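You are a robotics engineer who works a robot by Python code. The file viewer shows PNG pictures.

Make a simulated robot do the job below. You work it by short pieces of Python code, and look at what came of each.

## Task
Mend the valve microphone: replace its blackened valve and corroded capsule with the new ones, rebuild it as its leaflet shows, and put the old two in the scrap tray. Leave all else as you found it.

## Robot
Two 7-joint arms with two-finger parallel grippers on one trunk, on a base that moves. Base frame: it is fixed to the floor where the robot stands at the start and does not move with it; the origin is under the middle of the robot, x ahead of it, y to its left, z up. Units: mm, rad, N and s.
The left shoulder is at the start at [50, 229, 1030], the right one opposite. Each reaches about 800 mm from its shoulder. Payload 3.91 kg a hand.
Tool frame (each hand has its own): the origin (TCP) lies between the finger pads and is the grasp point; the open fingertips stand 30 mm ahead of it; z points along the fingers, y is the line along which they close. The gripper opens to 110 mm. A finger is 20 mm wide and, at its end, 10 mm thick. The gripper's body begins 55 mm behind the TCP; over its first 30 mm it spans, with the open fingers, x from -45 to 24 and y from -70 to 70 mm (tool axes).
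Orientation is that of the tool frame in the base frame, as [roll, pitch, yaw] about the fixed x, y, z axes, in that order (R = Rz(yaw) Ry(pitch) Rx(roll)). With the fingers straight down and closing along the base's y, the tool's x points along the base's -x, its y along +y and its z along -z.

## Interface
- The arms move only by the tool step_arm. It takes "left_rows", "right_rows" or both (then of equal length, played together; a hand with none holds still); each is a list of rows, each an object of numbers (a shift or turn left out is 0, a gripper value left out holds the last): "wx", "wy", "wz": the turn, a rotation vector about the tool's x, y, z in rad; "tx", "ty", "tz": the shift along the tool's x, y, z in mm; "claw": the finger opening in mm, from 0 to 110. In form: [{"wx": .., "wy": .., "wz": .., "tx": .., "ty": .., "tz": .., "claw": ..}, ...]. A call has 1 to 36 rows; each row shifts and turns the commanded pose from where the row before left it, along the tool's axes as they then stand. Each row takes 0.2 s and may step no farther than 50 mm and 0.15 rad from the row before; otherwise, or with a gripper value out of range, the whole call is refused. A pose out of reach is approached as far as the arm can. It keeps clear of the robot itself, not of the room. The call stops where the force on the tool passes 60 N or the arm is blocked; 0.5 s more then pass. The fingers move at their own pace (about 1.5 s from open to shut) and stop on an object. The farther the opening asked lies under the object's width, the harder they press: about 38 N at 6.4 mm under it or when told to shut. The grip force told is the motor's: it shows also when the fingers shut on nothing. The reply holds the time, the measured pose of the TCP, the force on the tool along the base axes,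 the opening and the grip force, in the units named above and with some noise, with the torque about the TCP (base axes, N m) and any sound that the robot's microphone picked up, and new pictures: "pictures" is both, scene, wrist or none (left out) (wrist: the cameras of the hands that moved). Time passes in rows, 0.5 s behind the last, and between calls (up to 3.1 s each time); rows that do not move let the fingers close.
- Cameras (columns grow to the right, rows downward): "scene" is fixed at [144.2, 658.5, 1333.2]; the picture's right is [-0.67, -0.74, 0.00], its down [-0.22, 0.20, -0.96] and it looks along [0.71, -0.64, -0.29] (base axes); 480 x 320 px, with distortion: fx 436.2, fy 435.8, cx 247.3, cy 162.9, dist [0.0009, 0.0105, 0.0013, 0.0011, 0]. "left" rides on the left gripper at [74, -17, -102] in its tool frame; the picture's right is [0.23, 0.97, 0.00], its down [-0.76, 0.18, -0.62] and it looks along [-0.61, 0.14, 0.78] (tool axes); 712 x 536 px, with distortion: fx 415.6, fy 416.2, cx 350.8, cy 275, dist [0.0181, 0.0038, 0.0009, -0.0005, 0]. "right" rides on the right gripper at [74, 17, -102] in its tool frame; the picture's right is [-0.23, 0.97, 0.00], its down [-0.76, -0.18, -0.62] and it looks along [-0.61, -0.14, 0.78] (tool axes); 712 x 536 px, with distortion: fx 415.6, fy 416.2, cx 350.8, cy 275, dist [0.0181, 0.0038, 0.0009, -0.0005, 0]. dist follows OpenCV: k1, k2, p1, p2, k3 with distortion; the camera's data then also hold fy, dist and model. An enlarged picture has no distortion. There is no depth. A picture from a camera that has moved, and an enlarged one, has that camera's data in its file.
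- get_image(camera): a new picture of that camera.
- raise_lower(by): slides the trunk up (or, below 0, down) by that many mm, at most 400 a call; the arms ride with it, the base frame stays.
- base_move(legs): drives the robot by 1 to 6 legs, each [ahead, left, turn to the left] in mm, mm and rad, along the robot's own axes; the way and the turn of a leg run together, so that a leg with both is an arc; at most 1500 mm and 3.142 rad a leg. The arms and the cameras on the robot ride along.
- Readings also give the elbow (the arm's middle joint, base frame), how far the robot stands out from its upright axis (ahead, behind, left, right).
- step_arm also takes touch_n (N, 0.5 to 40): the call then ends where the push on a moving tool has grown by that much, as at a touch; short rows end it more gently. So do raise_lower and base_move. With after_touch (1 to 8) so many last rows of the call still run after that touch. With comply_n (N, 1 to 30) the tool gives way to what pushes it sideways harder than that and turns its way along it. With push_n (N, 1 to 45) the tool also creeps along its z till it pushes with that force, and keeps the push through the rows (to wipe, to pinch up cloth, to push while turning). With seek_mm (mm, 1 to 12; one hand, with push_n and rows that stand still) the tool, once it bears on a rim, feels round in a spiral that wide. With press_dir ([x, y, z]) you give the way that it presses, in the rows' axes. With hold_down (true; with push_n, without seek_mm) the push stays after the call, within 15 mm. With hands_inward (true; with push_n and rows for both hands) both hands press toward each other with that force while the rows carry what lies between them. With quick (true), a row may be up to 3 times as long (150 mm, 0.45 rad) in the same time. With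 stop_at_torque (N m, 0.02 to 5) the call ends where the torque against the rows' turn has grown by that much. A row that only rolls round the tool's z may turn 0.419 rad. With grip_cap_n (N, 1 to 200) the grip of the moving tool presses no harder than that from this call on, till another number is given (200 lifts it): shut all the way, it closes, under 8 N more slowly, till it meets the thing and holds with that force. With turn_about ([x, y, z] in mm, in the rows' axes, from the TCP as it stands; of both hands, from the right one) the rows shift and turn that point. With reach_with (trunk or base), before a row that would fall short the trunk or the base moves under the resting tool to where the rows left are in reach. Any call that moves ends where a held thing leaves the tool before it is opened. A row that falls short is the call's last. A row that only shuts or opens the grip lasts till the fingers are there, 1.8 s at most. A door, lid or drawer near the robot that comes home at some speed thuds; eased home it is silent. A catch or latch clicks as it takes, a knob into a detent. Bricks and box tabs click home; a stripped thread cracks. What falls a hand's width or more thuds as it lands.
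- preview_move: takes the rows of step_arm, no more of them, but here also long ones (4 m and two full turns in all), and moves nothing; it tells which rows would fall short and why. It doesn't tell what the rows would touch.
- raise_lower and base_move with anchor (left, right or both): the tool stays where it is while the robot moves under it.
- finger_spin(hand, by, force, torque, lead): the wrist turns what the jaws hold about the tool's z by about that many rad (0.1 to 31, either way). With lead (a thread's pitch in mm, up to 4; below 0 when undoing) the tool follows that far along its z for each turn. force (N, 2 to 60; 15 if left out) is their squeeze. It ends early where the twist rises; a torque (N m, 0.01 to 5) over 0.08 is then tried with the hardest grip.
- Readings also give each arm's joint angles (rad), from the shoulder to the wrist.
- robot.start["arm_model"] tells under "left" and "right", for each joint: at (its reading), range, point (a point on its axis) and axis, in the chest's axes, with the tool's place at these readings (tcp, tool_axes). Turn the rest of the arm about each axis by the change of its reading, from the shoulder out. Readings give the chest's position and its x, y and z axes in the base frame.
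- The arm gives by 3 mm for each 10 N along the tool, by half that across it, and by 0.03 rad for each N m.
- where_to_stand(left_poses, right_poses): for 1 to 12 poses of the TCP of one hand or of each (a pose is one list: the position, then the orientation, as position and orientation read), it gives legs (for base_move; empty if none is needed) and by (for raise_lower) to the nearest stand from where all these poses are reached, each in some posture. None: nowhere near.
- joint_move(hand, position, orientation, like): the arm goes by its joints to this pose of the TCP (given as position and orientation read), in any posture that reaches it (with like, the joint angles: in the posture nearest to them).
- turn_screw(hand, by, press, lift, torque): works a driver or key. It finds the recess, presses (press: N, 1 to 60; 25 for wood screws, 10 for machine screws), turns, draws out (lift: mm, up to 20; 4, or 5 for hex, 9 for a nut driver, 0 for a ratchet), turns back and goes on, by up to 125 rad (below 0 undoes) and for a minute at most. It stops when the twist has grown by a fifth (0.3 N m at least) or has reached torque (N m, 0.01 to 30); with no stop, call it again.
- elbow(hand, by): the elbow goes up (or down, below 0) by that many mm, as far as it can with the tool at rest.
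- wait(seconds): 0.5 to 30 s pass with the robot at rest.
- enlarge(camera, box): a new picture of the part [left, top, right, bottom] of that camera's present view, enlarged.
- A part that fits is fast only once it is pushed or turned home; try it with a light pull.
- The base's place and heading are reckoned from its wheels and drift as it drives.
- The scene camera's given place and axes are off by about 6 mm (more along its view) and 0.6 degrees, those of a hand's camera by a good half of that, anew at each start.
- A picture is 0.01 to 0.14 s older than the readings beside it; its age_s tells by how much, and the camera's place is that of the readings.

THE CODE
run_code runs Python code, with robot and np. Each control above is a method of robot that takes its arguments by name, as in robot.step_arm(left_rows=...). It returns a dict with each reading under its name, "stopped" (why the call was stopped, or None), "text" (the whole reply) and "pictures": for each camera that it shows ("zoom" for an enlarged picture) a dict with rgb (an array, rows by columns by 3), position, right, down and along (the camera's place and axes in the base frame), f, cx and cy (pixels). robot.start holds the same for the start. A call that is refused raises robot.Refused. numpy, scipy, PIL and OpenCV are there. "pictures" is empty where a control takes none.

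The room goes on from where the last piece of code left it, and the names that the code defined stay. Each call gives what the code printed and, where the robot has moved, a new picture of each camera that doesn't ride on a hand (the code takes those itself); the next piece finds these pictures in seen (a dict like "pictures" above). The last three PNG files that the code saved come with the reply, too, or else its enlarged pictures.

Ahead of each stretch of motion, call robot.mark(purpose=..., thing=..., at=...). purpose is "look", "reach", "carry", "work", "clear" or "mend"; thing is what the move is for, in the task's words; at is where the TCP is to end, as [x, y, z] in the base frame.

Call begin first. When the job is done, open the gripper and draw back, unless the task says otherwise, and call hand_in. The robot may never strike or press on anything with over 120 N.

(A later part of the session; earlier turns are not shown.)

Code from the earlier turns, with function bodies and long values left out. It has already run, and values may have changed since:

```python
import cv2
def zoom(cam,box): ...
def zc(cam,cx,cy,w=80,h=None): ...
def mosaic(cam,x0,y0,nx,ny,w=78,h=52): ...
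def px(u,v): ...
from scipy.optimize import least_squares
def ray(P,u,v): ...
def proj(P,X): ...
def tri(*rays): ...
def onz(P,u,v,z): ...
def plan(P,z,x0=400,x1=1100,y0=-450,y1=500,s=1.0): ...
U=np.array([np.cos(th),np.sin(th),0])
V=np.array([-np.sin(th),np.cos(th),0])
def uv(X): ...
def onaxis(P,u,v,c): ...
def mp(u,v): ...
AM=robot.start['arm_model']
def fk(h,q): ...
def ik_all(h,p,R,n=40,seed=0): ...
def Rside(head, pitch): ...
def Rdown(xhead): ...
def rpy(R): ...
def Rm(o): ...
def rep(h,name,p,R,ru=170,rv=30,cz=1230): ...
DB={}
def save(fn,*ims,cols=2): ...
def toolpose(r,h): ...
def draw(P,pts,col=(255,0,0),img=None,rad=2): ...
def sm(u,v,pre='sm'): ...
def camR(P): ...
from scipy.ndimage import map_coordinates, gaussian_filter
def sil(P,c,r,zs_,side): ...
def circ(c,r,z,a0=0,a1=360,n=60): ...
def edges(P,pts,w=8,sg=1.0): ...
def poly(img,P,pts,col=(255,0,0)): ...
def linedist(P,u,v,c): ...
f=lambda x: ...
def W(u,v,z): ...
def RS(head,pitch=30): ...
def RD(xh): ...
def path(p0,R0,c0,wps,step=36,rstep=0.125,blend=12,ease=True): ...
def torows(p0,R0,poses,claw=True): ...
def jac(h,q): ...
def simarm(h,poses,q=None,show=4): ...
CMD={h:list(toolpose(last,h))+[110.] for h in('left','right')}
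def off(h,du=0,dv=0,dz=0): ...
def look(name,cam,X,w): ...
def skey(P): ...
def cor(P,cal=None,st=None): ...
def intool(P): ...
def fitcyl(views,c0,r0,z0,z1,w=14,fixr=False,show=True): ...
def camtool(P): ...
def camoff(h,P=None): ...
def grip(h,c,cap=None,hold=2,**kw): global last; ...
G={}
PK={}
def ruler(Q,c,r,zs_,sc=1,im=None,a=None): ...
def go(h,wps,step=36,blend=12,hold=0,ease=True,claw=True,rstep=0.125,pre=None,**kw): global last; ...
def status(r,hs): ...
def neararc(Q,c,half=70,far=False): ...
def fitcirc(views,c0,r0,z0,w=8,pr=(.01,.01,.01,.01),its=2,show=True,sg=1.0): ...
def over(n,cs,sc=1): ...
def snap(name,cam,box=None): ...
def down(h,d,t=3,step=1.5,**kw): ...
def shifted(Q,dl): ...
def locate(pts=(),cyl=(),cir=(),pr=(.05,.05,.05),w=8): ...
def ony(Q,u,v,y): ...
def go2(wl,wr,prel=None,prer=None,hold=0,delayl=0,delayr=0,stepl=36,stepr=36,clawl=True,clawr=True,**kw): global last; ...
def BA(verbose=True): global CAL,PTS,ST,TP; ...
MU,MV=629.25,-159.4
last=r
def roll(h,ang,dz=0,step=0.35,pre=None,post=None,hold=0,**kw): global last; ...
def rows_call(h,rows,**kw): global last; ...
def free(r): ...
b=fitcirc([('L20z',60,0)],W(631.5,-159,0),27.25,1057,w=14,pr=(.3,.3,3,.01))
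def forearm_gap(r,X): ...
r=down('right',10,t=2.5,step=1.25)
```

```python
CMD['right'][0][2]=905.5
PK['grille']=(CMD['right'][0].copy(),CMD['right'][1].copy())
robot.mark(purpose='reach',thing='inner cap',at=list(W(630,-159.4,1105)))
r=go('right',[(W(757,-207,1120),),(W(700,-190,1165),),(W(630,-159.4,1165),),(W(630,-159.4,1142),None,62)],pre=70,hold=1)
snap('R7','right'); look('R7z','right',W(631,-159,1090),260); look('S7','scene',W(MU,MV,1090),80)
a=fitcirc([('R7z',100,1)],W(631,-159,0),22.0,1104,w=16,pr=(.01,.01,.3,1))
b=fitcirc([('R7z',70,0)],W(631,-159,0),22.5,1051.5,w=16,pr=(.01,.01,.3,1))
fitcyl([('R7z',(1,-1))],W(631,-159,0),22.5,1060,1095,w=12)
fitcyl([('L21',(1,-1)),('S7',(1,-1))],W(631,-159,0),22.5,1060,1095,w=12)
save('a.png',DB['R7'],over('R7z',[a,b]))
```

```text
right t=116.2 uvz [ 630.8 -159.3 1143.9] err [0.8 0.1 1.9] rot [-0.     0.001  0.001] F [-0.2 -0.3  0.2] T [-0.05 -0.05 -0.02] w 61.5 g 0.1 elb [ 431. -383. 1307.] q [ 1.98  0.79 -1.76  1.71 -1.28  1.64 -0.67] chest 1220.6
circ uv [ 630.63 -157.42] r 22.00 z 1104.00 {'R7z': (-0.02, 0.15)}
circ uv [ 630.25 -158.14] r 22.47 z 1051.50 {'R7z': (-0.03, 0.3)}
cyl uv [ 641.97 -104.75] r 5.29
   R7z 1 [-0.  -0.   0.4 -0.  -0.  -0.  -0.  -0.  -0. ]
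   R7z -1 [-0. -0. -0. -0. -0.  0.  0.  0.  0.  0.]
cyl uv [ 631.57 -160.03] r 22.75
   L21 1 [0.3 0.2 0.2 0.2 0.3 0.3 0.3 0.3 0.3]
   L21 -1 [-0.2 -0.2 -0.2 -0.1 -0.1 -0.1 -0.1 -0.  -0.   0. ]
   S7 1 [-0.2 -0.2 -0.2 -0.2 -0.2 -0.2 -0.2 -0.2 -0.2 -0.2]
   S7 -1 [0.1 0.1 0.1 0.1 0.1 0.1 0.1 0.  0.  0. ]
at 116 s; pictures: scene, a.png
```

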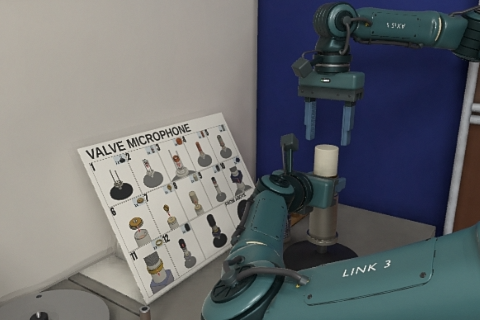

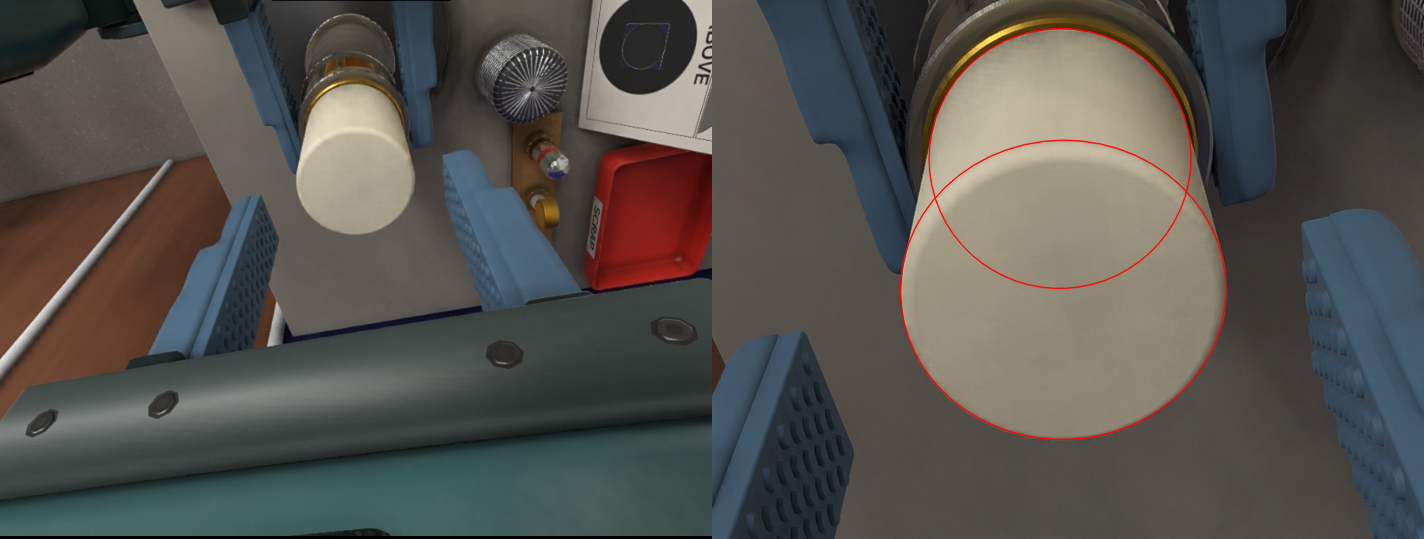

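```python
G['cap']=W(630.4,-158.3,1100)
r=go('right',[(G['cap'],None,56)],step=18,hold=1)
r=grip('right',34,cap=16)
snap('hold_cap0','right')
robot.mark(purpose='work',thing='inner cap',at=list(off('right',dz=12)))
r=go('right',[(off('right',dz=12),)],step=3,ease=False,touch_n=10,claw=False); status(r,['left'])
snap('hold_cap','right'); look('L22','left',W(MU,MV,1070),420)
save('a.png',DB['hold_cap0'],DB['hold_cap'],DB['L22'])
```

```text
right t=117.8 uvz [ 631.6 -159.5 1100.7] err [ 1.2 -1.2  0.7] rot [-0.001  0.002  0.001] F [ 0.7  0.3 -0.5] T [ 0.    0.   -0.06] w 56.2 g 0.1 elb [ 434. -386. 1293.] q [ 1.93  0.8  -1.82  1.75 -1.32  1.54 -0.66] chest 1217.8
right t=119.4 uvz [ 631.7 -159.6 1100.5] err [ 1.3 -1.3  0.5] rot [ 0.001  0.005 -0.001] F [-0.  -1.3 -0.3] T [0.   0.01 0.  ] w 44.6 g 14.2 elb [ 434. -386. 1293.] q [ 1.93  0.8  -1.82  1.75 -1.32  1.55 -0.66] chest 1217.8
right t=120.6 uvz [ 631.9 -157.7 1113.3] err [1.5 0.6 1.3] rot [ 0.001  0.005 -0.001] F [-0.6 -0.8  0. ] T [-0.03  0.02 -0.03] w 44.6 g 14.2 elb [ 433. -386. 1298.] q [ 1.95  0.8  -1.8   1.74 -1.31  1.57 -0.66] chest 1217.8
left t=120.6 uvz [ 630.9 -146.1 1036.7] err [-0.4 -0.3 -1.3] rot [ 0.002 -0.    -0.003] F [-0.5 -0.1 -0.5] T [-0.03 -0.    0.04] w 52.8 g 37.5 elb [ 482.  304. 1064.] q [ 1.04  0.13 -1.32  1.34  2.22 -0.48  1.92] chest 1217.8
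at 121 s; pictures: scene, a.png
```

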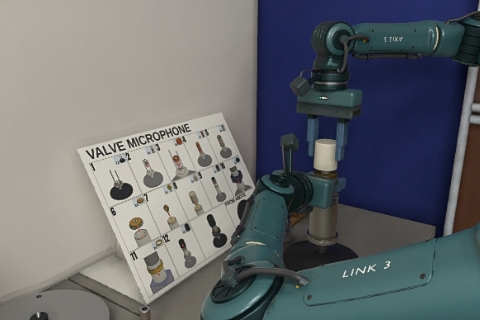

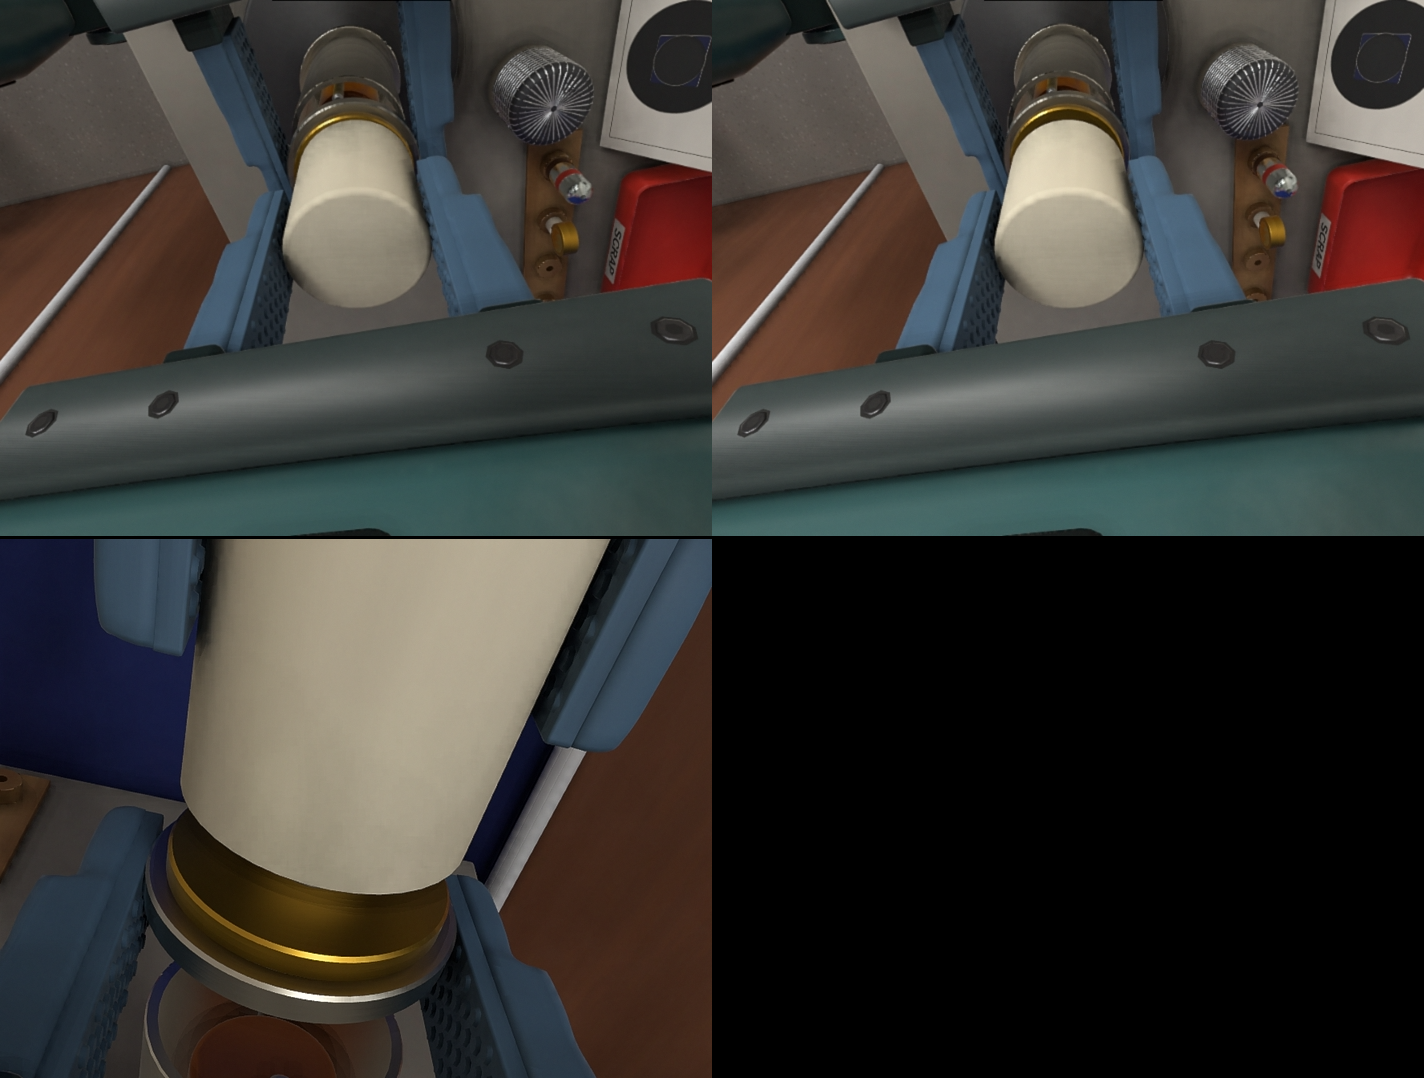

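```python
robot.mark(purpose='carry',thing='inner cap',at=list(W(708,-305,899)))
r=go('right',[(off('right',dz=54),None,None,14),(W(700,-270,1160),),(W(708,-305,1060),),(W(708,-305,904),)],claw=False)
r=down('right',10,t=2.5,step=1.25)
snap('put_cap','right'); look('L23','left',W(MU,MV,1072),380); look('S8','scene',W(MU,MV,1075),70)
save('a.png',DB['put_cap'],DB['L23'],ruler(cor(DB['S8']),W(631.5,-159.5,0),0,range(1050,1110,10),1.48))
```

```text
right t=124.4 uvz [ 710.3 -304.9  904.3] err [2.3 0.1 0.3] rot [-0.001  0.003 -0.001] F [0.  0.2 0.2] T [-0.04  0.    0.01] w 44.6 g 13.6 elb [ 442. -390. 1199.] q [ 1.51  0.82 -1.89  1.21 -1.48  1.21 -1.2 ] chest 1219.3
right t=126.1 uvz [ 709.6 -305.1  900.4] err [ 1.6 -0.1  0. ] rot [-0.001  0.005 -0.001] F [0.8 0.1 1.3] T [-0.02 -0.01  0.  ] w 44.6 g 14.0 elb [ 439. -388. 1195.] q [ 1.5   0.82 -1.89  1.2  -1.48  1.21 -1.2 ] chest 1219.2
  >> ["stopped in row 6 (right hand): the force on the tool changed by as much as was asked; the commanded pose now lies on the row's line, as far along as the tool got"]
at 126 s; pictures: scene, a.png
```

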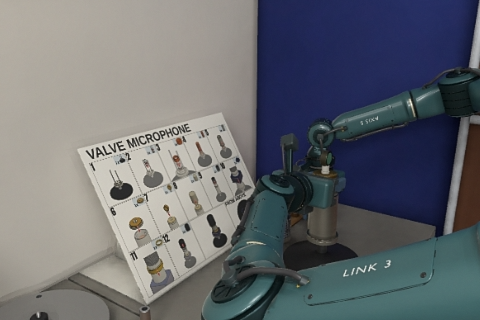

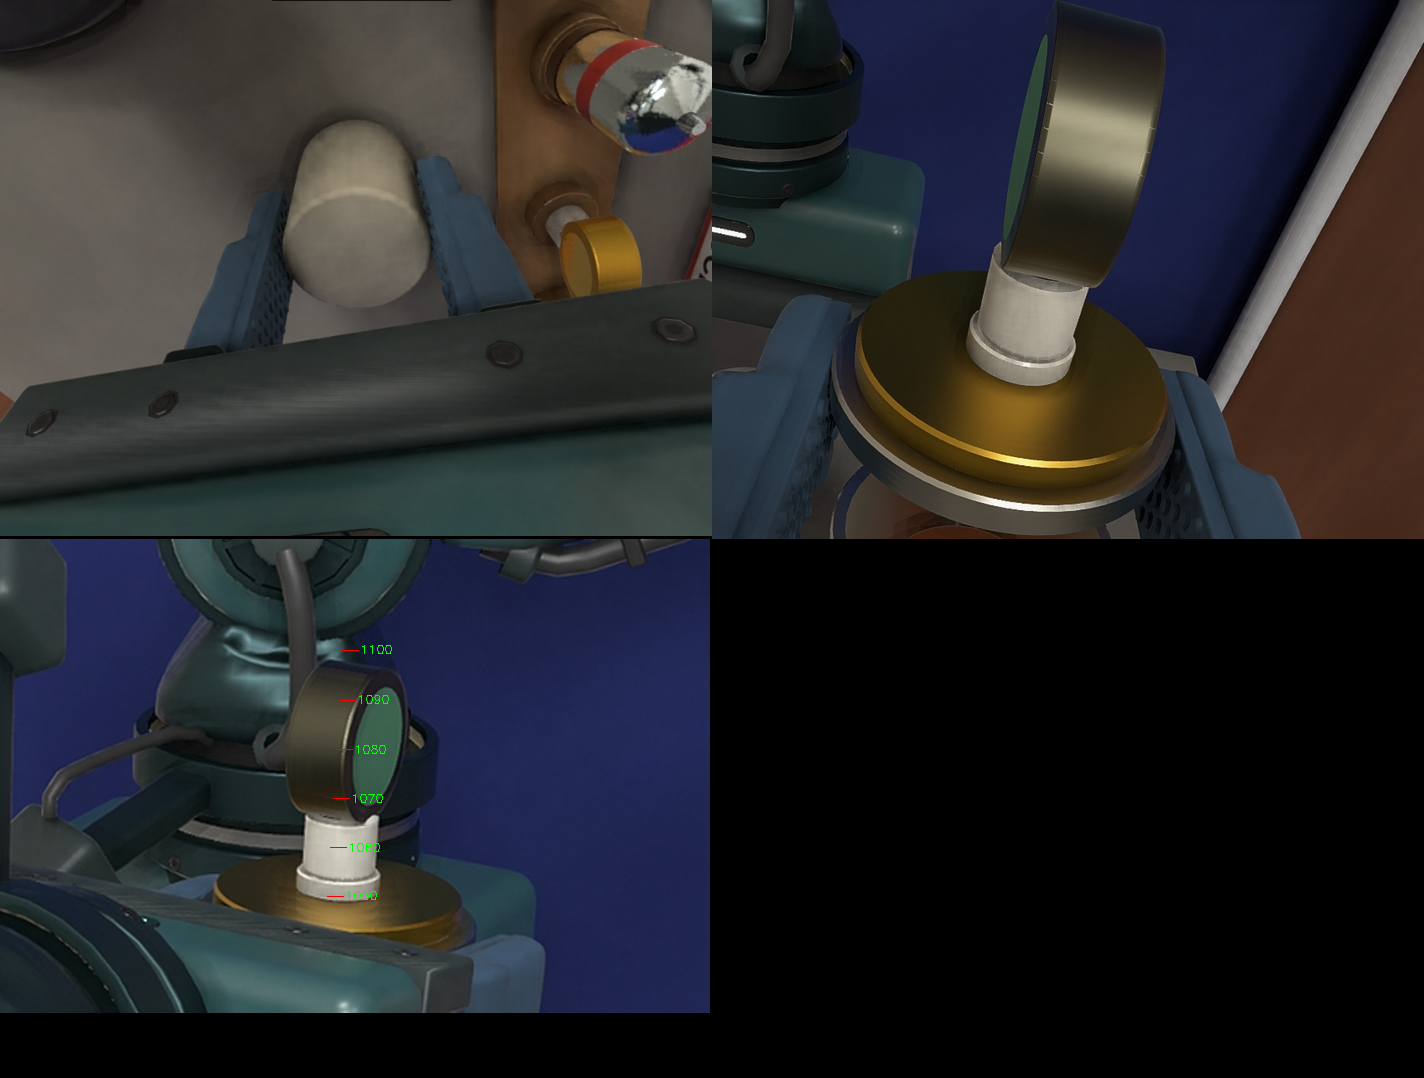

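```python
CMD['right'][0][2]=899.5
PK['cap']=(CMD['right'][0].copy(),CMD['right'][1].copy())
look('Rv1','right',W(783,-276,895),200); look('Rc1','right',W(785,-335,885),170)
robot.mark(purpose='reach',thing='corroded capsule',at=list(W(630.3,-158.5,1100)))
r=go('right',[(W(708,-305,1080),),(W(680,-240,1160),None,44),(W(630.3,-158.5,1160),),(W(630.3,-158.5,1134),None,34)],pre=60,hold=1)
snap('R8','right'); look('R8z','right',W(631,-159,1075),190)
save('a.png',DB['R8'],DB['R8z'],DB['Rv1'],DB['Rc1'])
```

```text
right t=129.6 uvz [ 631.8 -157.7 1134.7] err [1.5 0.8 0.7] rot [-0.005 -0.002  0.   ] F [0.4 0.5 0. ] T [-0.02  0.   -0.04] w 35.9 g 0.1 elb [ 434. -383. 1301.] q [ 1.96  0.79 -1.74  1.72 -1.3   1.63 -0.66] chest 1216.6
at 130 s; pictures: scene, a.png
```

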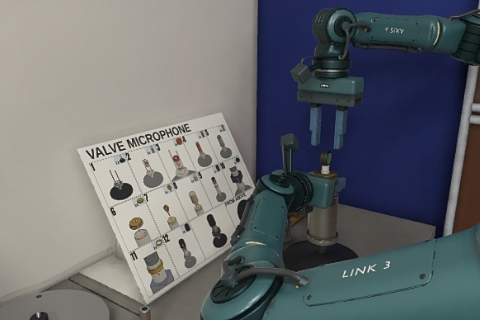

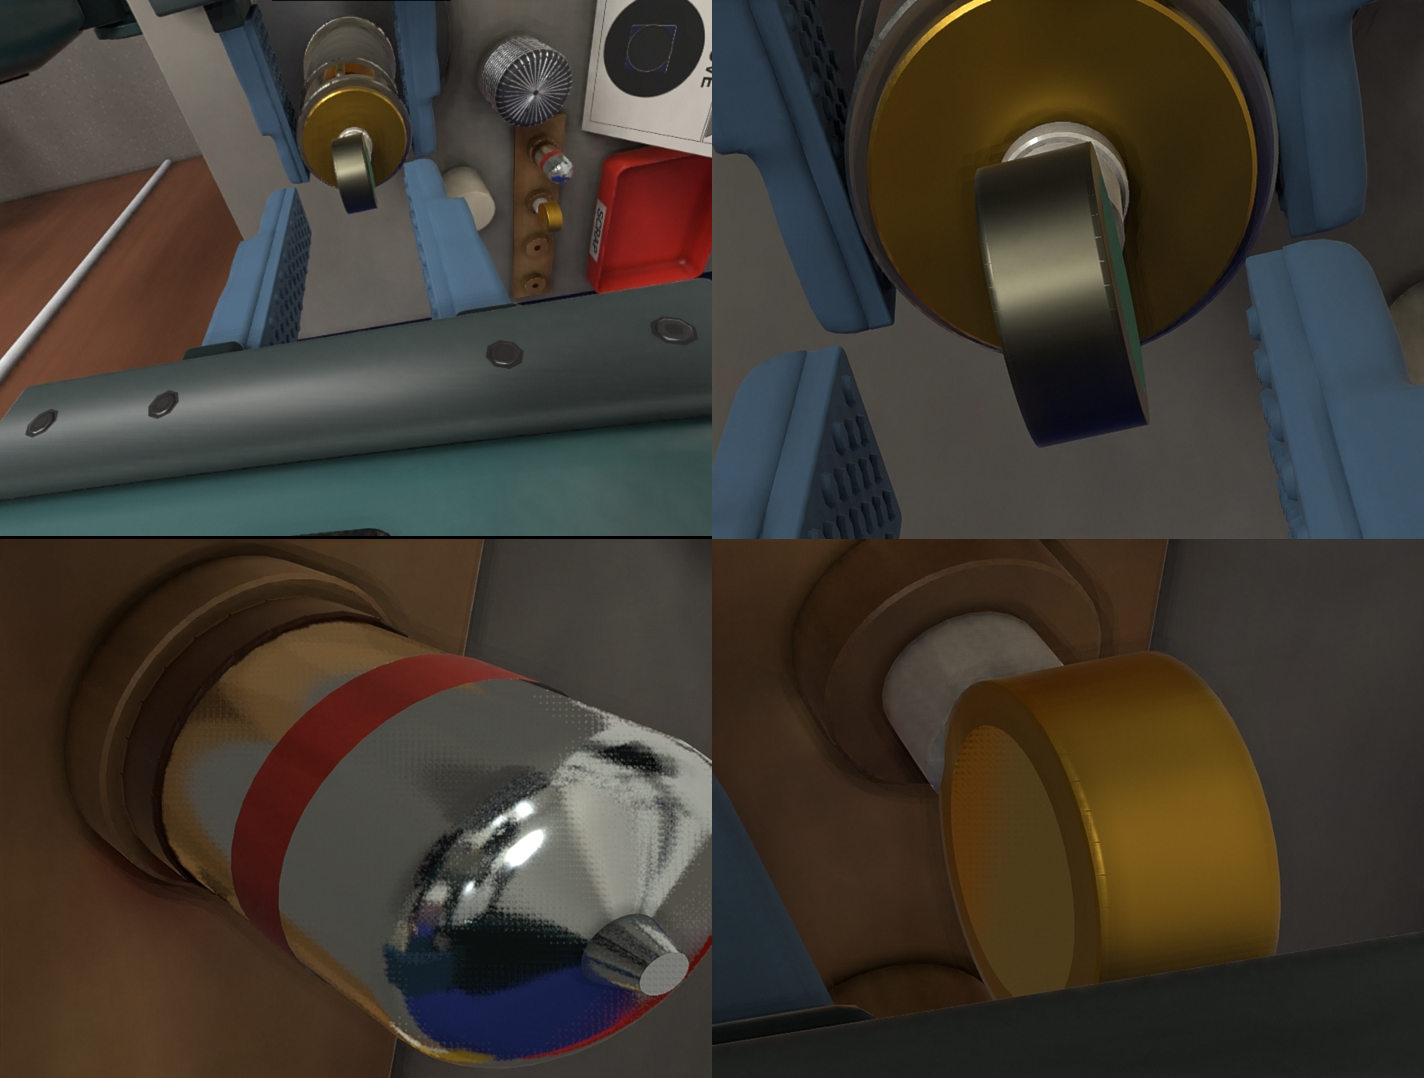

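```python
def edges2(P,pts,w=8,sg=1.0):
    q=proj(P,pts); t=np.gradient(q,axis=0); t/=np.linalg.norm(t,axis=1)[:,None]; n=np.stack([-t[:,1],t[:,0]],1)
    key=(id(P['rgb']),sg)
    if EC.get('k')!=key: EC['k']=key; EC['im']=gaussian_filter(np.sqrt(P['rgb'].astype(float)),(sg,sg,0)); EC['ref']=P['rgb']
    im=EC['im']; s=np.arange(-w,w+.01,.25); H,Wd=im.shape[:2]; ok=[];out=[]
    for j,(a,b,tt) in enumerate(zip(q,n,t)):
        if not(3<a[0]<Wd-4 and 3<a[1]<H-4): continue
        pr=0
        for k in(-2,0,2):
            xy=a+s[:,None]*b+k*tt
            pr=pr+np.stack([map_coordinates(im[...,c],[xy[:,1],xy[:,0]],order=1,mode='nearest') for c in range(3)],1)
        g=gaussian_filter(np.linalg.norm(np.gradient(pr,axis=0),axis=1),2); i=g.argmax()
        if 1<i<len(s)-2: ok.append(j); out.append(a+s[i]*b)
    return np.array(ok,int),np.array(out).reshape(-1,2),n[ok]
EC={}
def fitm(views,fun,x0,pr,ws=(12,5,3),names=None):
    """fun(x,Q,name)-> list of polylines; x in table axes"""
    x0=np.array(x0,float); x=x0.copy(); Qs={n:cor(DB[n]) for n in views}
    for w in ws:
        E={n:[edges2(Qs[n],c,w) for c in fun(x,Qs[n],n)] for n in views}
        def f(x):
            res=[]
            for n in views:
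                for c,(ok,e,nn) in zip(fun(x,Qs[n],n),E[n]):
                    if len(ok): res.append(np.sum((proj(Qs[n],c[ok])-e)*nn,1)*np.linalg.norm(c[ok]-Qs[n]['position'],axis=1)/Qs[n]['f'])
            return np.r_[np.concatenate(res),(x-x0)*pr]
        s=least_squares(f,x,loss='soft_l1',f_scale=.1); x=s.x
    print('fit',np.round(x,2),'med res %.2f'%np.median(np.abs(s.fun[:-len(x)])))
    ims=[]
    for n in views:
        im=Qs[n]['rgb'].copy()
        for c in fun(x,Qs[n],n): poly(im,Qs[n],c)
        ims.append(im if im.shape[1]>500 else cv2.resize(im,None,fx=1.48,fy=1.48))
    return x,ims
def hc(u,v,z,r_,Q,half=70,far=0,n=24): c=W(u,v,0); return circ(c,r_,z,*neararc(Q,c,half,far),n=n)
def vdisc(u,v,z,yaw,r_,off_,a0,a1,n=20):
    nrm=np.cos(yaw)*U+np.sin(yaw)*V; t=-np.sin(yaw)*U+np.cos(yaw)*V; a=np.radians(np.linspace(a0,a1,n))
    return W(u,v,z)+off_*nrm+r_*(np.sin(a)[:,None]*t+np.cos(a)[:,None]*np.array([0,0,1.]))   # angle from the top, + toward the left
def capfun(x,Q,n):
    u,v,z,yaw,r_,hw=x
    return [vdisc(u,v,z,yaw,r_,hw,-45,105),vdisc(u,v,z,yaw,r_,-hw,-45,105)]+[np.linspace(vdisc(u,v,z,yaw,r_,-hw*.8,a,a,1)[0],vdisc(u,v,z,yaw,r_,hw*.8,a,a,1)[0],8) for a in (-57,110)]
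xc,i1=fitm(['R8z'],capfun,[630.3,-158.5,1081,0,15.3,6.8],[.01,.01,1,.1,.5,.1],ws=(16,6,3))
xd,i2=fitm(['R8z'],lambda x,Q,n:[hc(x[0],x[1],x[2],x[3],Q,140,0,40)],[630.3,-158.5,1051.5,24.0],[.01,.01,1,.01],ws=(10,3))
save('a.png',*i1,*i2)
```

```text
fit [ 630.53 -159.5  1081.      0.01   15.06    6.06] med res 0.03
fit [ 630.23 -159.26 1051.5    23.71] med res 0.12
at 130 s; pictures: a.png
```

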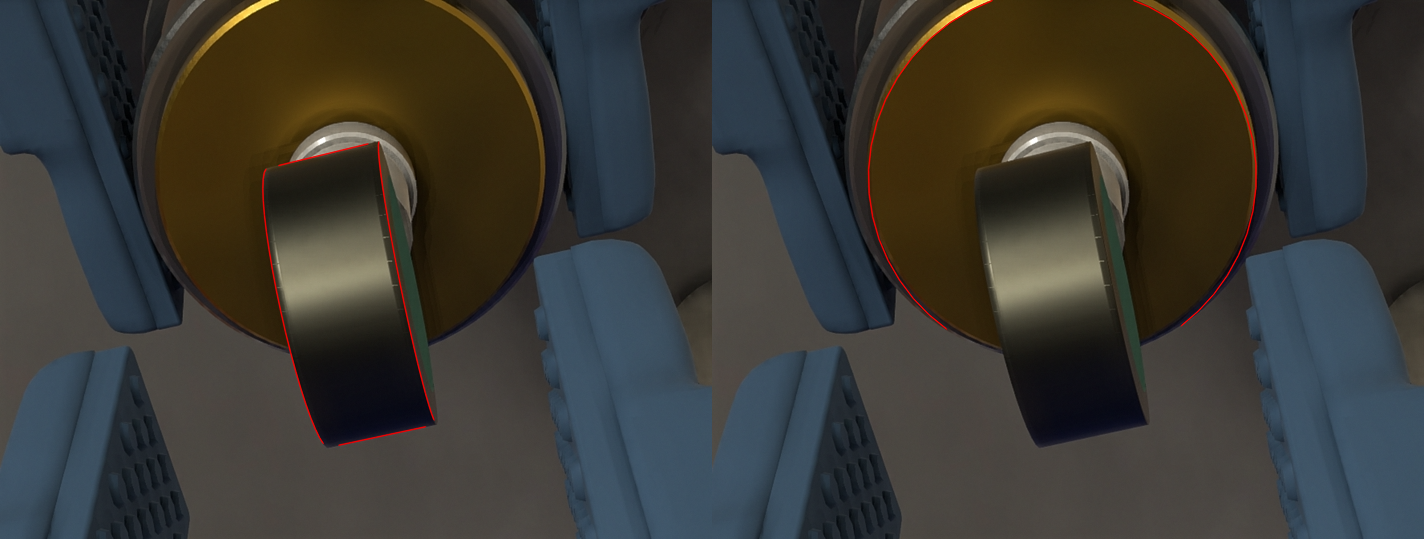

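```python
G['caps']=W(630.4,-159.4,1100)
r=go('right',[(G['caps'],None,24)],step=16,hold=1)
r=grip('right',2,cap=25)
snap('hold_ocaps0','right'); look('hold_ocaps0z','right',W(630.4,-159.4,1075),190)
robot.mark(purpose='work',thing='corroded capsule',at=list(off('right',dz=18)))
r=go('right',[(off('right',dz=18),)],step=3.6,ease=False,touch_n=22,claw=False); status(r,['left'])
snap('hold_ocaps','right'); look('L24','left',W(MU,MV,1072),380)
save('a.png',DB['hold_ocaps0'],DB['hold_ocaps'],DB['L24'],DB['hold_ocaps0z'])
```

```text
right t=131.2 uvz [ 630.9 -159.3 1100.9] err [0.5 0.1 0.9] rot [-0.001  0.001 -0.001] F [-0.8  0.1 -0.4] T [ 0.01  0.01 -0.02] w 24.0 g 0.2 elb [ 435. -386. 1286.] q [ 1.89  0.81 -1.76  1.75 -1.35  1.57 -0.65] chest 1216.6
right t=132.6 uvz [ 631.  -159.6 1100.7] err [ 0.6 -0.2  0.7] rot [-0.001  0.001  0.001] F [-0.3  0.6  0.8] T [-0.03 -0.03  0.01] w 11.1 g 22.3 elb [ 435. -386. 1286.] q [ 1.89  0.81 -1.76  1.75 -1.35  1.57 -0.65] chest 1216.6
right t=134.0 uvz [ 632.8 -159.2 1118.9] err [2.4 0.2 0.9] rot [-0.001  0.001  0.001] F [-0.1  0.2 -0.9] T [ 0.03 -0.02  0.  ] w 11.1 g 22.4 elb [ 437. -386. 1296.] q [ 1.92  0.8  -1.74  1.74 -1.32  1.61 -0.66] chest 1216.6
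  >> ['heard: pop']
left t=134.0 uvz [ 630.9 -146.1 1036.7] err [-0.4 -0.3 -1.3] rot [ 0.001 -0.    -0.   ] F [ 0.1  0.6 -1. ] T [0.02 0.01 0.01] w 52.8 g 38.1 elb [ 488.  303. 1065.] q [ 1.04  0.13 -1.32  1.34  2.22 -0.48  1.92] chest 1216.6
  >> ['heard: pop']
at 134 s; pictures: scene, a.png
```

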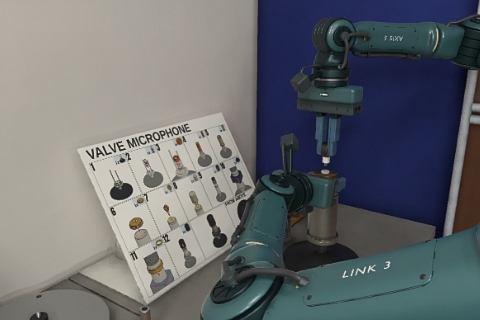

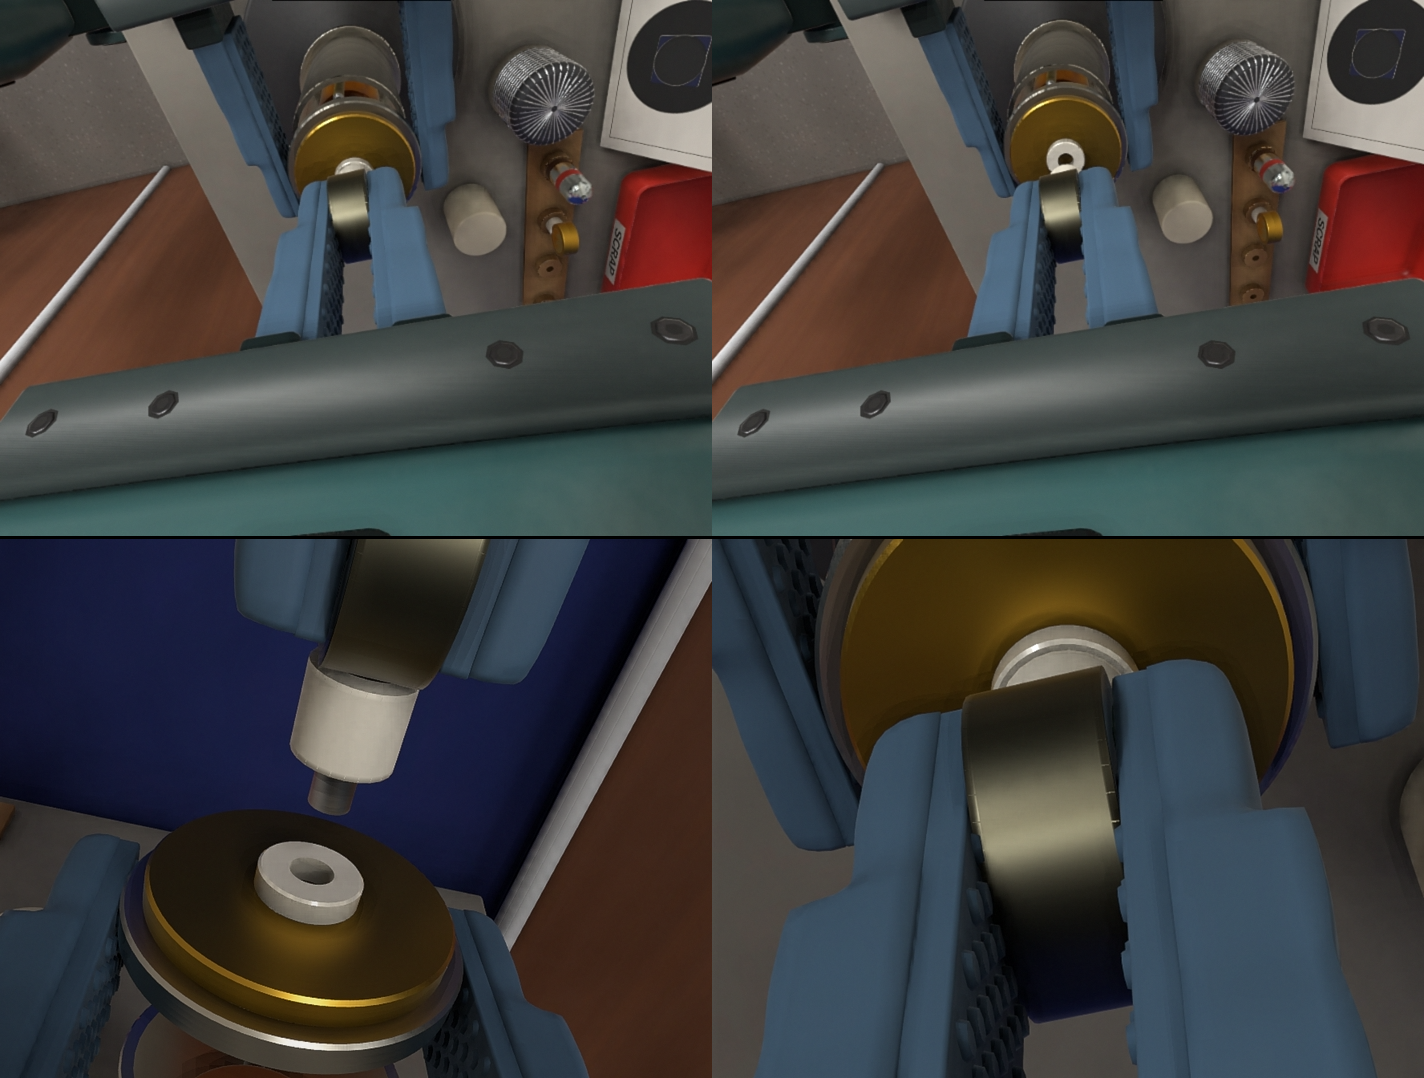

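```python
for n,pp in (('R2rack',[(455,282),(103,345),(205,513),(530,458)]),('hold_ring',[(86,165),(133,33),(8,3)])):
    print([np.round(uv(onz(cor(DB[n]),u,v,880))) for u,v in pp])
print(uv(tri(ray(cor(DB['R2rack']),445,282),ray(cor(DB['R4a']),622,356))[0]))
print(uv(tri(ray(cor(DB['R2rack']),222,470),ray(cor(DB['sn00']),196,297))[0]))
# new capsule and valve
xn,i1=fitm(['Rc1','L3a','R3b'],lambda x,Q,n:[vdisc(*x[:5],-x[5],-30,100),vdisc(*x[:5],x[5],-20,70)] if n!='R3b' else [vdisc(*x[:5],-x[5],-100,100),vdisc(*x[:5],x[5],-50,50)],[784,-335,891,0,15.06,6.06],[.01,.01,.01,.1,3,3],ws=(25,10,4))
save('a.png',*i1)
for tgt,hd,pt in [((890,-362,896),-14,45),((885,-355,896),-14,48),((895,-365,898),-14,45)]:
    p0,R0,c0=CMD['right']; Rt=RS(hd,pt); ps=path(p0,R0,c0,[(off('right',dz=15),),(W(730,-270,1130),RS(30,70)),(W(*tgt)+W(-25,5,90),Rt),(W(*tgt),)],rstep=.14); print(tgt,len(ps)); simarm('right',ps,show=5); print(robot.preview_move(right_rows=torows(p0,R0,ps))['text'])
```

```text
[array([ 851., -304.,  880.]), array([ 849., -461.,  880.]), array([ 953., -461.,  880.]), array([ 954., -306.,  880.])]
[array([ 836., -298.,  880.]), array([ 841., -461.,  880.]), array([ 954., -459.,  880.])]
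[ 857.1598 -312.3638  869.1505]
[ 947.8003 -456.0616  857.6784]
fit [ 786.46 -336.22  889.88    0.03   15.06    6.02] med res 0.08
(890, -362, 896) 19
4 [ 1.92  0.91 -1.75  1.6  -1.33  1.5  -0.39] elbow [ 412. -409. 1285.] err 0.0
9 [ 1.84  0.98 -1.74  1.44 -1.46  1.24  0.03] elbow [ 401. -423. 1263.] err 0.0
14 [ 1.55  0.83 -1.81  1.14 -1.98  0.72  0.75] elbow [ 441. -392. 1208.] err 0.0
18 [ 1.3   0.56 -1.76  0.61 -1.9   0.47  0.63] elbow [ 479. -323. 1139.] err 0.0
every row is in reach
(885, -355, 896) 19
4 [ 1.92  0.91 -1.75  1.6  -1.33  1.5  -0.39] elbow [ 412. -408. 1285.] err 0.0
9 [ 1.84  0.98 -1.74  1.44 -1.45  1.25  0.02] elbow [ 401. -422. 1264.] err 0.0
14 [ 1.56  0.82 -1.81  1.14 -1.93  0.76  0.72] elbow [ 443. -389. 1210.] err 0.0
18 [ 1.31  0.56 -1.76  0.63 -1.86  0.53  0.6 ] elbow [ 480. -324. 1143.] err 0.0
every row is in reach
(895, -365, 898) 19
4 [ 1.92  0.91 -1.75  1.6  -1.33  1.5  -0.39] elbow [ 412. -409. 1285.] err 0.0
9 [ 1.84  0.98 -1.74  1.44 -1.46  1.24  0.03] elbow [ 401. -422. 1263.] err 0.0
14 [ 1.55  0.82 -1.81  1.11 -1.96  0.71  0.72] elbow [ 443. -389. 1207.] err 0.0
18 [ 1.29  0.53 -1.73  0.54 -1.84  0.47  0.54] elbow [ 483. -315. 1137.] err 0.0
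every row is in reach
at 134 s; pictures: scene, a.png
```

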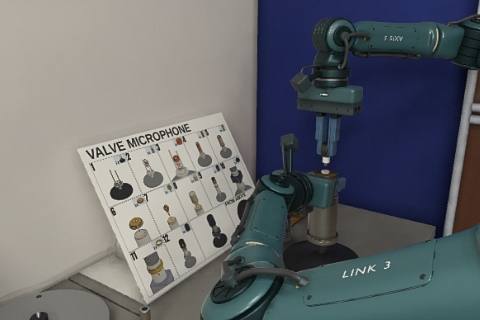

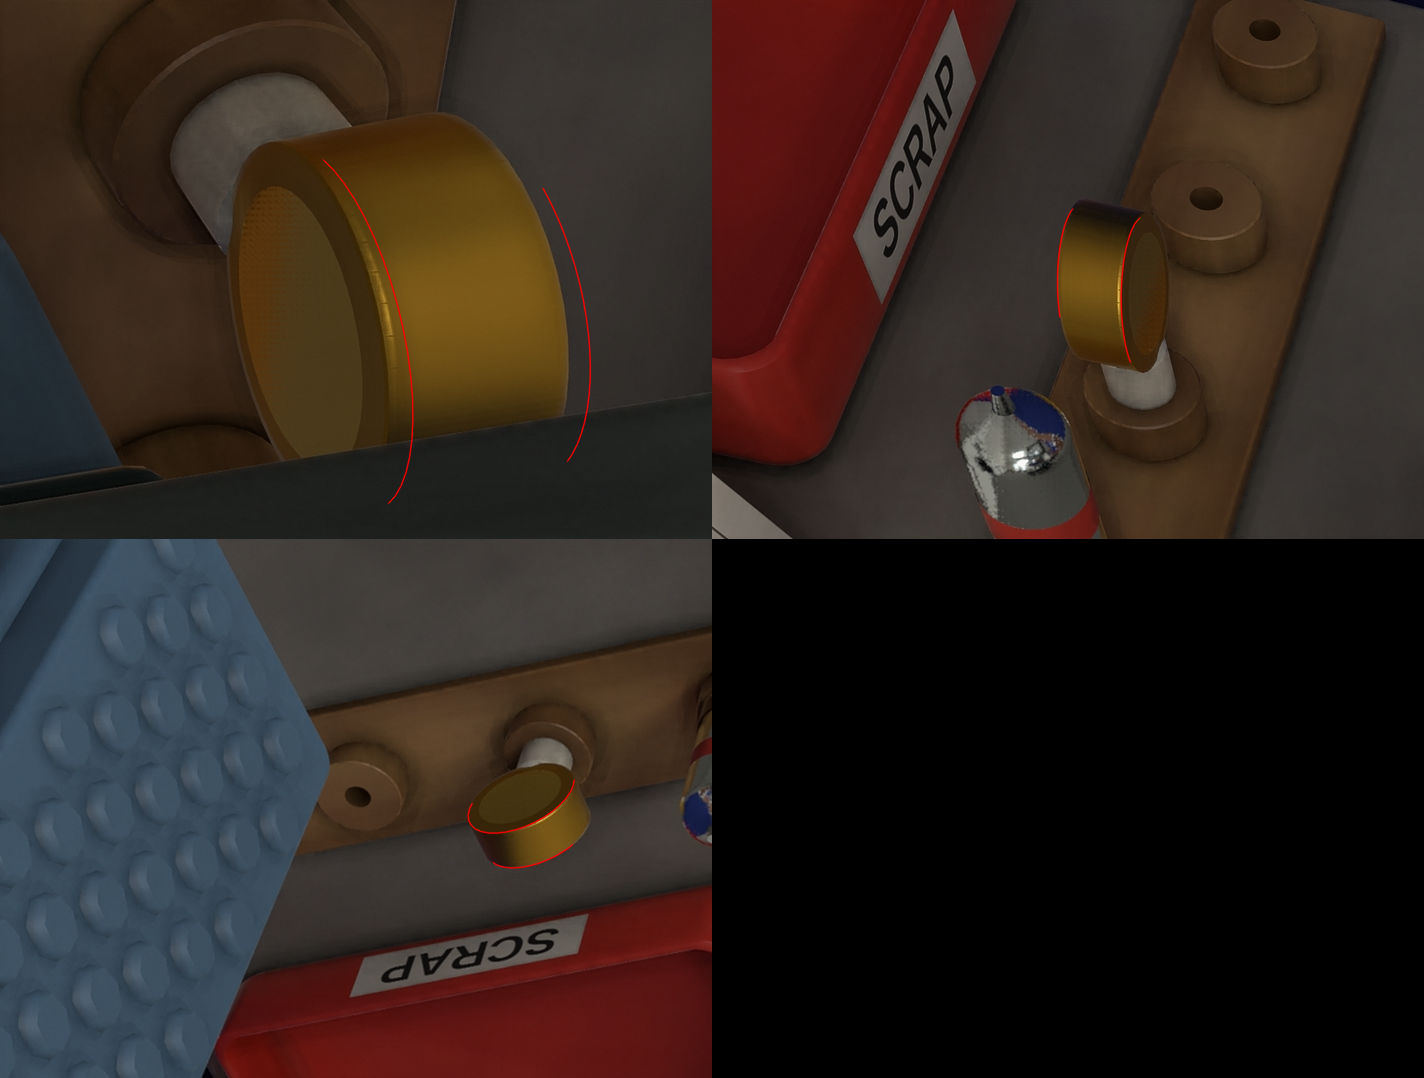

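```python
def minel(h,ps):
    q=np.array(last[h+'_joint angles'],float); lo,hi=np.array(AM[h]['range']).T; cp=np.array(last['chest position']); cR=np.array(last['chest axes']).T; out=[]
    for p,R,c in ps:
        pc=cR.T@(p-cp); Rc=cR.T@R
        for it in range(12):
            pp,RR,J,el=jac(h,q); e=np.r_[(pc-pp)/200,cv2.Rodrigues(Rc@RR.T)[0].ravel()]
            Ji=J.T@np.linalg.inv(J@J.T+1e-4*np.eye(6)); x=(q-(lo+hi)/2)/((hi-lo)/2)
            q=np.clip(q+Ji@e+(np.eye(7)-Ji@J)@(-0.03*x**5/((hi-lo)/2)),lo,hi)
        out.append((uv(cR@el+cp)[1],q[3]))
    out=np.array(out); print('elbow v',np.round(out[:,0]),'\nj4',np.round(out[:,1],2))
def pv(h,wp,**kw):
    p0,R0,c0=CMD[h]; ps=path(p0,R0,c0,wp,**kw); minel(h,ps); t=robot.preview_move(**{h+'_rows':torows(p0,R0,ps)})['text']; print(len(ps),t); return t=='every row is in reach'
TR=W(886,-380,897); Rt=RS(-12,45)
wp=[(off('right',dz=12),),(W(745,-215,1125),RD(50)),(W(835,-330,1040),RS(0,62)),(TR+W(-12,3,55),Rt),(TR+W(0,0,6),None,None,20)]
if pv('right',wp,rstep=.14):
    robot.mark(purpose='carry',thing='corroded capsule',at=list(TR))
    r=go('right',wp,rstep=.14,claw=False)
    save('a.png',snap('R9','right'),look('t1','scene',W(880,-370,900),110),snap('tmp','left'))
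```

```text
elbow v [-385. -380. -373. -365. -354. -342. -345. -355. -363. -369. -375. -378. -380. -382. -381. -376. -366. -354. -340. -335.] 
j4 [1.72 1.64 1.53 1.42 1.29 1.16 1.12 1.12 1.11 1.11 1.09 1.07 1.05 1.03 1.   0.95 0.86 0.76 0.66 0.62]
20 every row is in reach
right t=138.4 uvz [ 887.6 -379.   904.3] err [1.6 1.  1.3] rot [-0.001  0.002  0.002] F [0.3 1.5 0. ] T [0.01 0.03 0.  ] w 11.1 g 22.8 elb [ 478. -329. 1151.] q [ 1.33  0.58 -1.84  0.59 -1.68  0.43  0.46] chest 1216.7
at 138 s; pictures: scene, a.png
```

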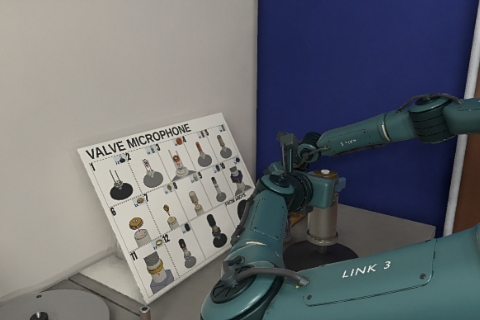

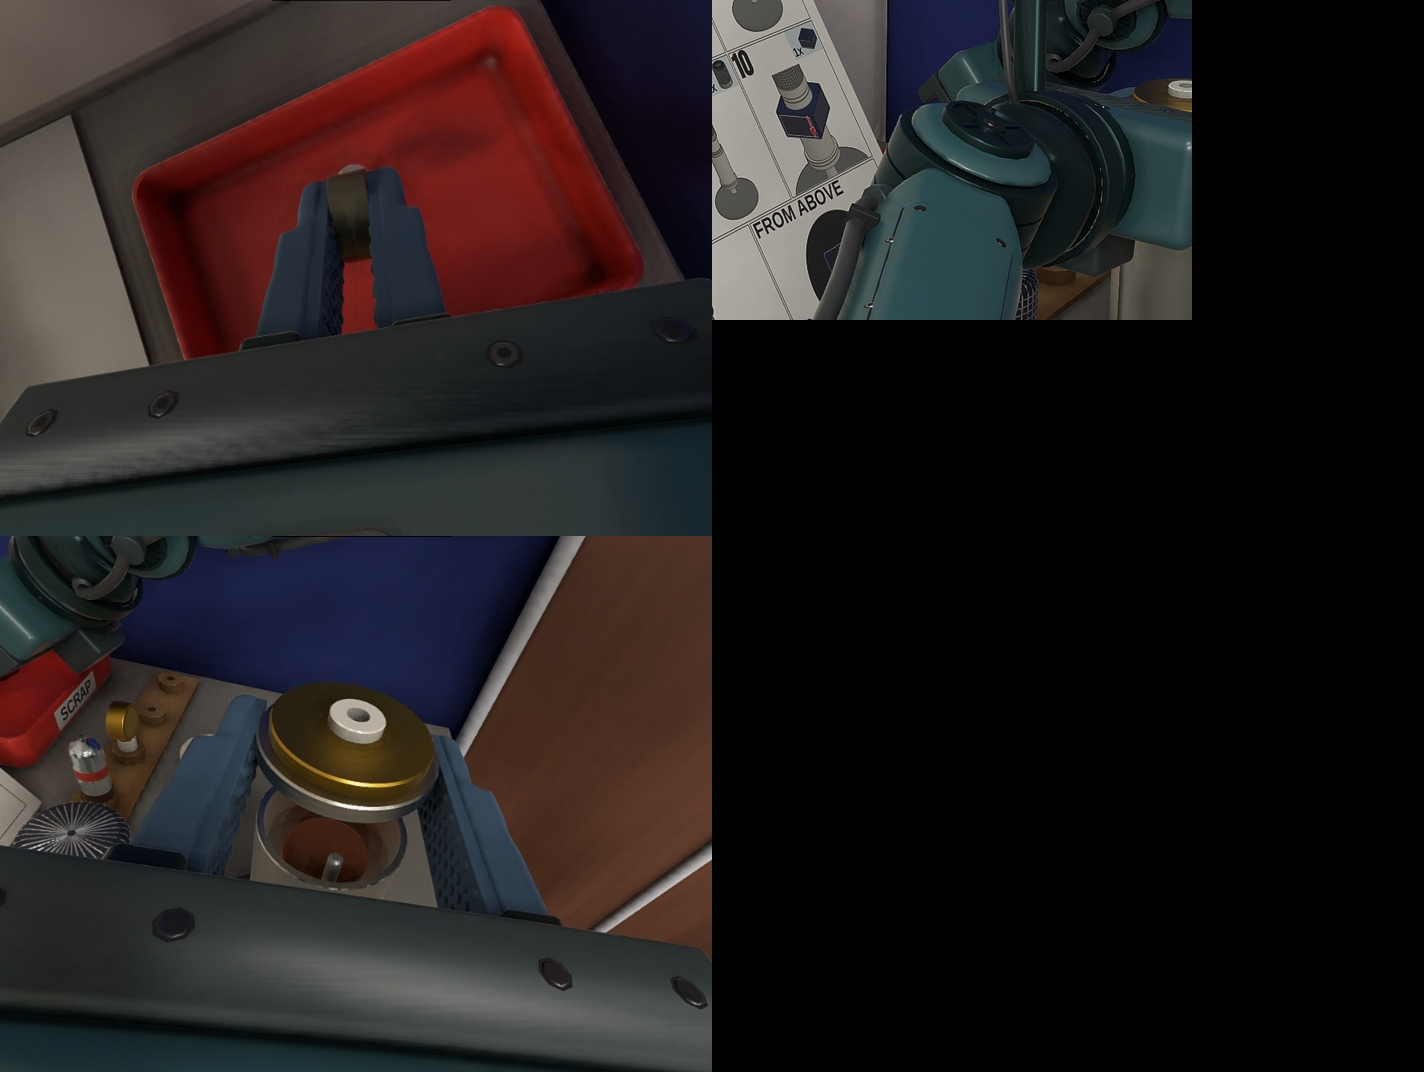

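```python
r=go('right',[(off('right',dz=-9.5),)],step=3,ease=False,touch_n=3,claw=False)
robot.mark(purpose='clear',thing='corroded capsule',at=list(W(835,-330,1040)))
r=grip('right',40,hold=1)
snap('R10','right')
save('a.png',DB['R10'])
print(CMD['right'][0])
for nm,R_t,zt_ in (('u',RD(90),1077.3),('v',RD(180),1072),('v0',RD(0),1072)):
    wp=[(TR+W(-12,3,55),),(W(835,-330,1040),RS(0,62)),(W(745,-215,1125),RD(50)),(W(630.3,-159.3,1130),R_t,62),(W(630.3,-159.3,zt_),)]
    p0,R0,c0=CMD['right']; ps=path(p0,R0,c0,wp,rstep=.145,step=45); print(nm,len(ps),robot.preview_move(right_rows=torows(p0,R0,ps))['text'])
```

```text
right t=139.6 uvz [ 888.3 -379.5  894.1] err [2.3 0.5 0.6] rot [-0.001  0.002  0.002] F [-0.8  0.2 -0.7] T [ 0.01  0.01 -0.02] w 11.1 g 22.2 elb [ 476. -325. 1143.] q [ 1.31  0.56 -1.83  0.55 -1.66  0.42  0.43] chest 1216.7
right t=140.6 uvz [ 888.5 -379.7  894.2] err [2.5 0.3 0.7] rot [-0.001  0.002  0.002] F [-1.2  0.  -0.1] T [-0.01  0.    0.04] w 40.0 g 0.1 elb [ 476. -325. 1143.] q [ 1.31  0.56 -1.83  0.55 -1.66  0.42  0.42] chest 1216.7
[ 952.1454 -151.0469  893.5   ]
u 19 every row is in reach
v 30 every row is in reach
v0 20 every row is in reach
at 141 s; pictures: scene, a.png
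```

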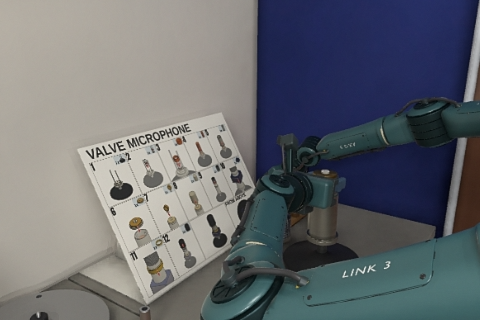

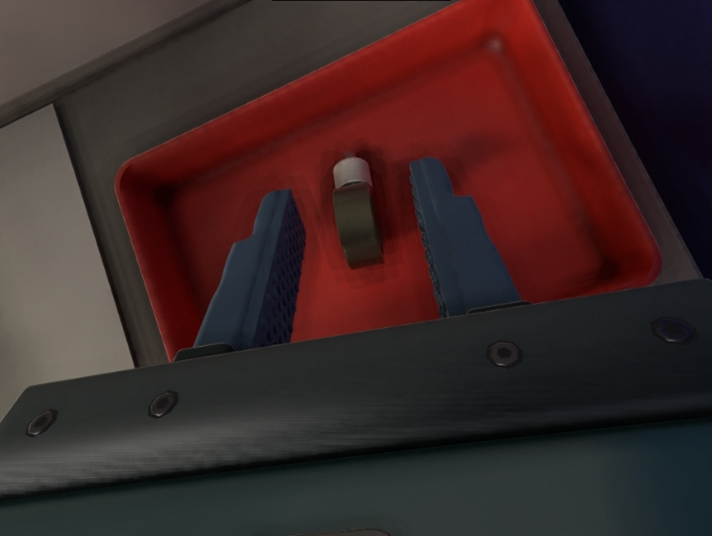

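```python
robot.mark(purpose='reach',thing='deck',at=list(W(630.3,-159.3,1072)))
wp=[(TR+W(-12,3,55),),(W(835,-330,1040),RS(0,62)),(W(745,-225,1125),RD(0),66),(W(630.3,-159.3,1135),),(W(630.3,-159.3,1096),)]
if pv('right',wp,rstep=.14):
    r=go('right',wp,rstep=.14,hold=1)
    snap('R11','right'); look('R11z','right',W(630.3,-159.3,1047),260); look('L25','left',W(MU,MV,1060),520)
    xd,i2=fitm(['R11z'],lambda x,Q,n:[hc(x[0],x[1],x[2]+8.5,3.2,Q,170,0,24),hc(x[0],x[1],x[2]-5.5,27.25,Q,35,0,24),hc(x[0],x[1],x[2]-.3,27.25,Q,60,1,24)],[630.3,-159.3,1047],[.01,.01,.3],ws=(12,5,3))
    save('a.png',DB['R11'],*i2,DB['L25'])
```

```text
elbow v [-338. -359. -374. -380. -382. -379. -375. -367. -358. -348. -355. -368. -377. -383. -386. -387.] 
j4 [0.65 0.82 0.94 1.   1.03 1.05 1.09 1.11 1.12 1.12 1.25 1.42 1.57 1.7  1.75 1.76]
16 every row is in reach
right t=144.2 uvz [ 631.4 -158.6 1095.9] err [ 1.1  0.7 -0.1] rot [-0.003 -0.004  0.   ] F [0.1 0.2 0.6] T [-0.01  0.03  0.01] w 65.8 g 0.0 elb [ 430. -386. 1302.] q [ 1.96  0.8  -1.87  1.76 -1.32  1.51  0.92] chest 1220.2
fit [ 628.76 -158.37 1041.53] med res 0.09
at 144 s; pictures: scene, a.png
```

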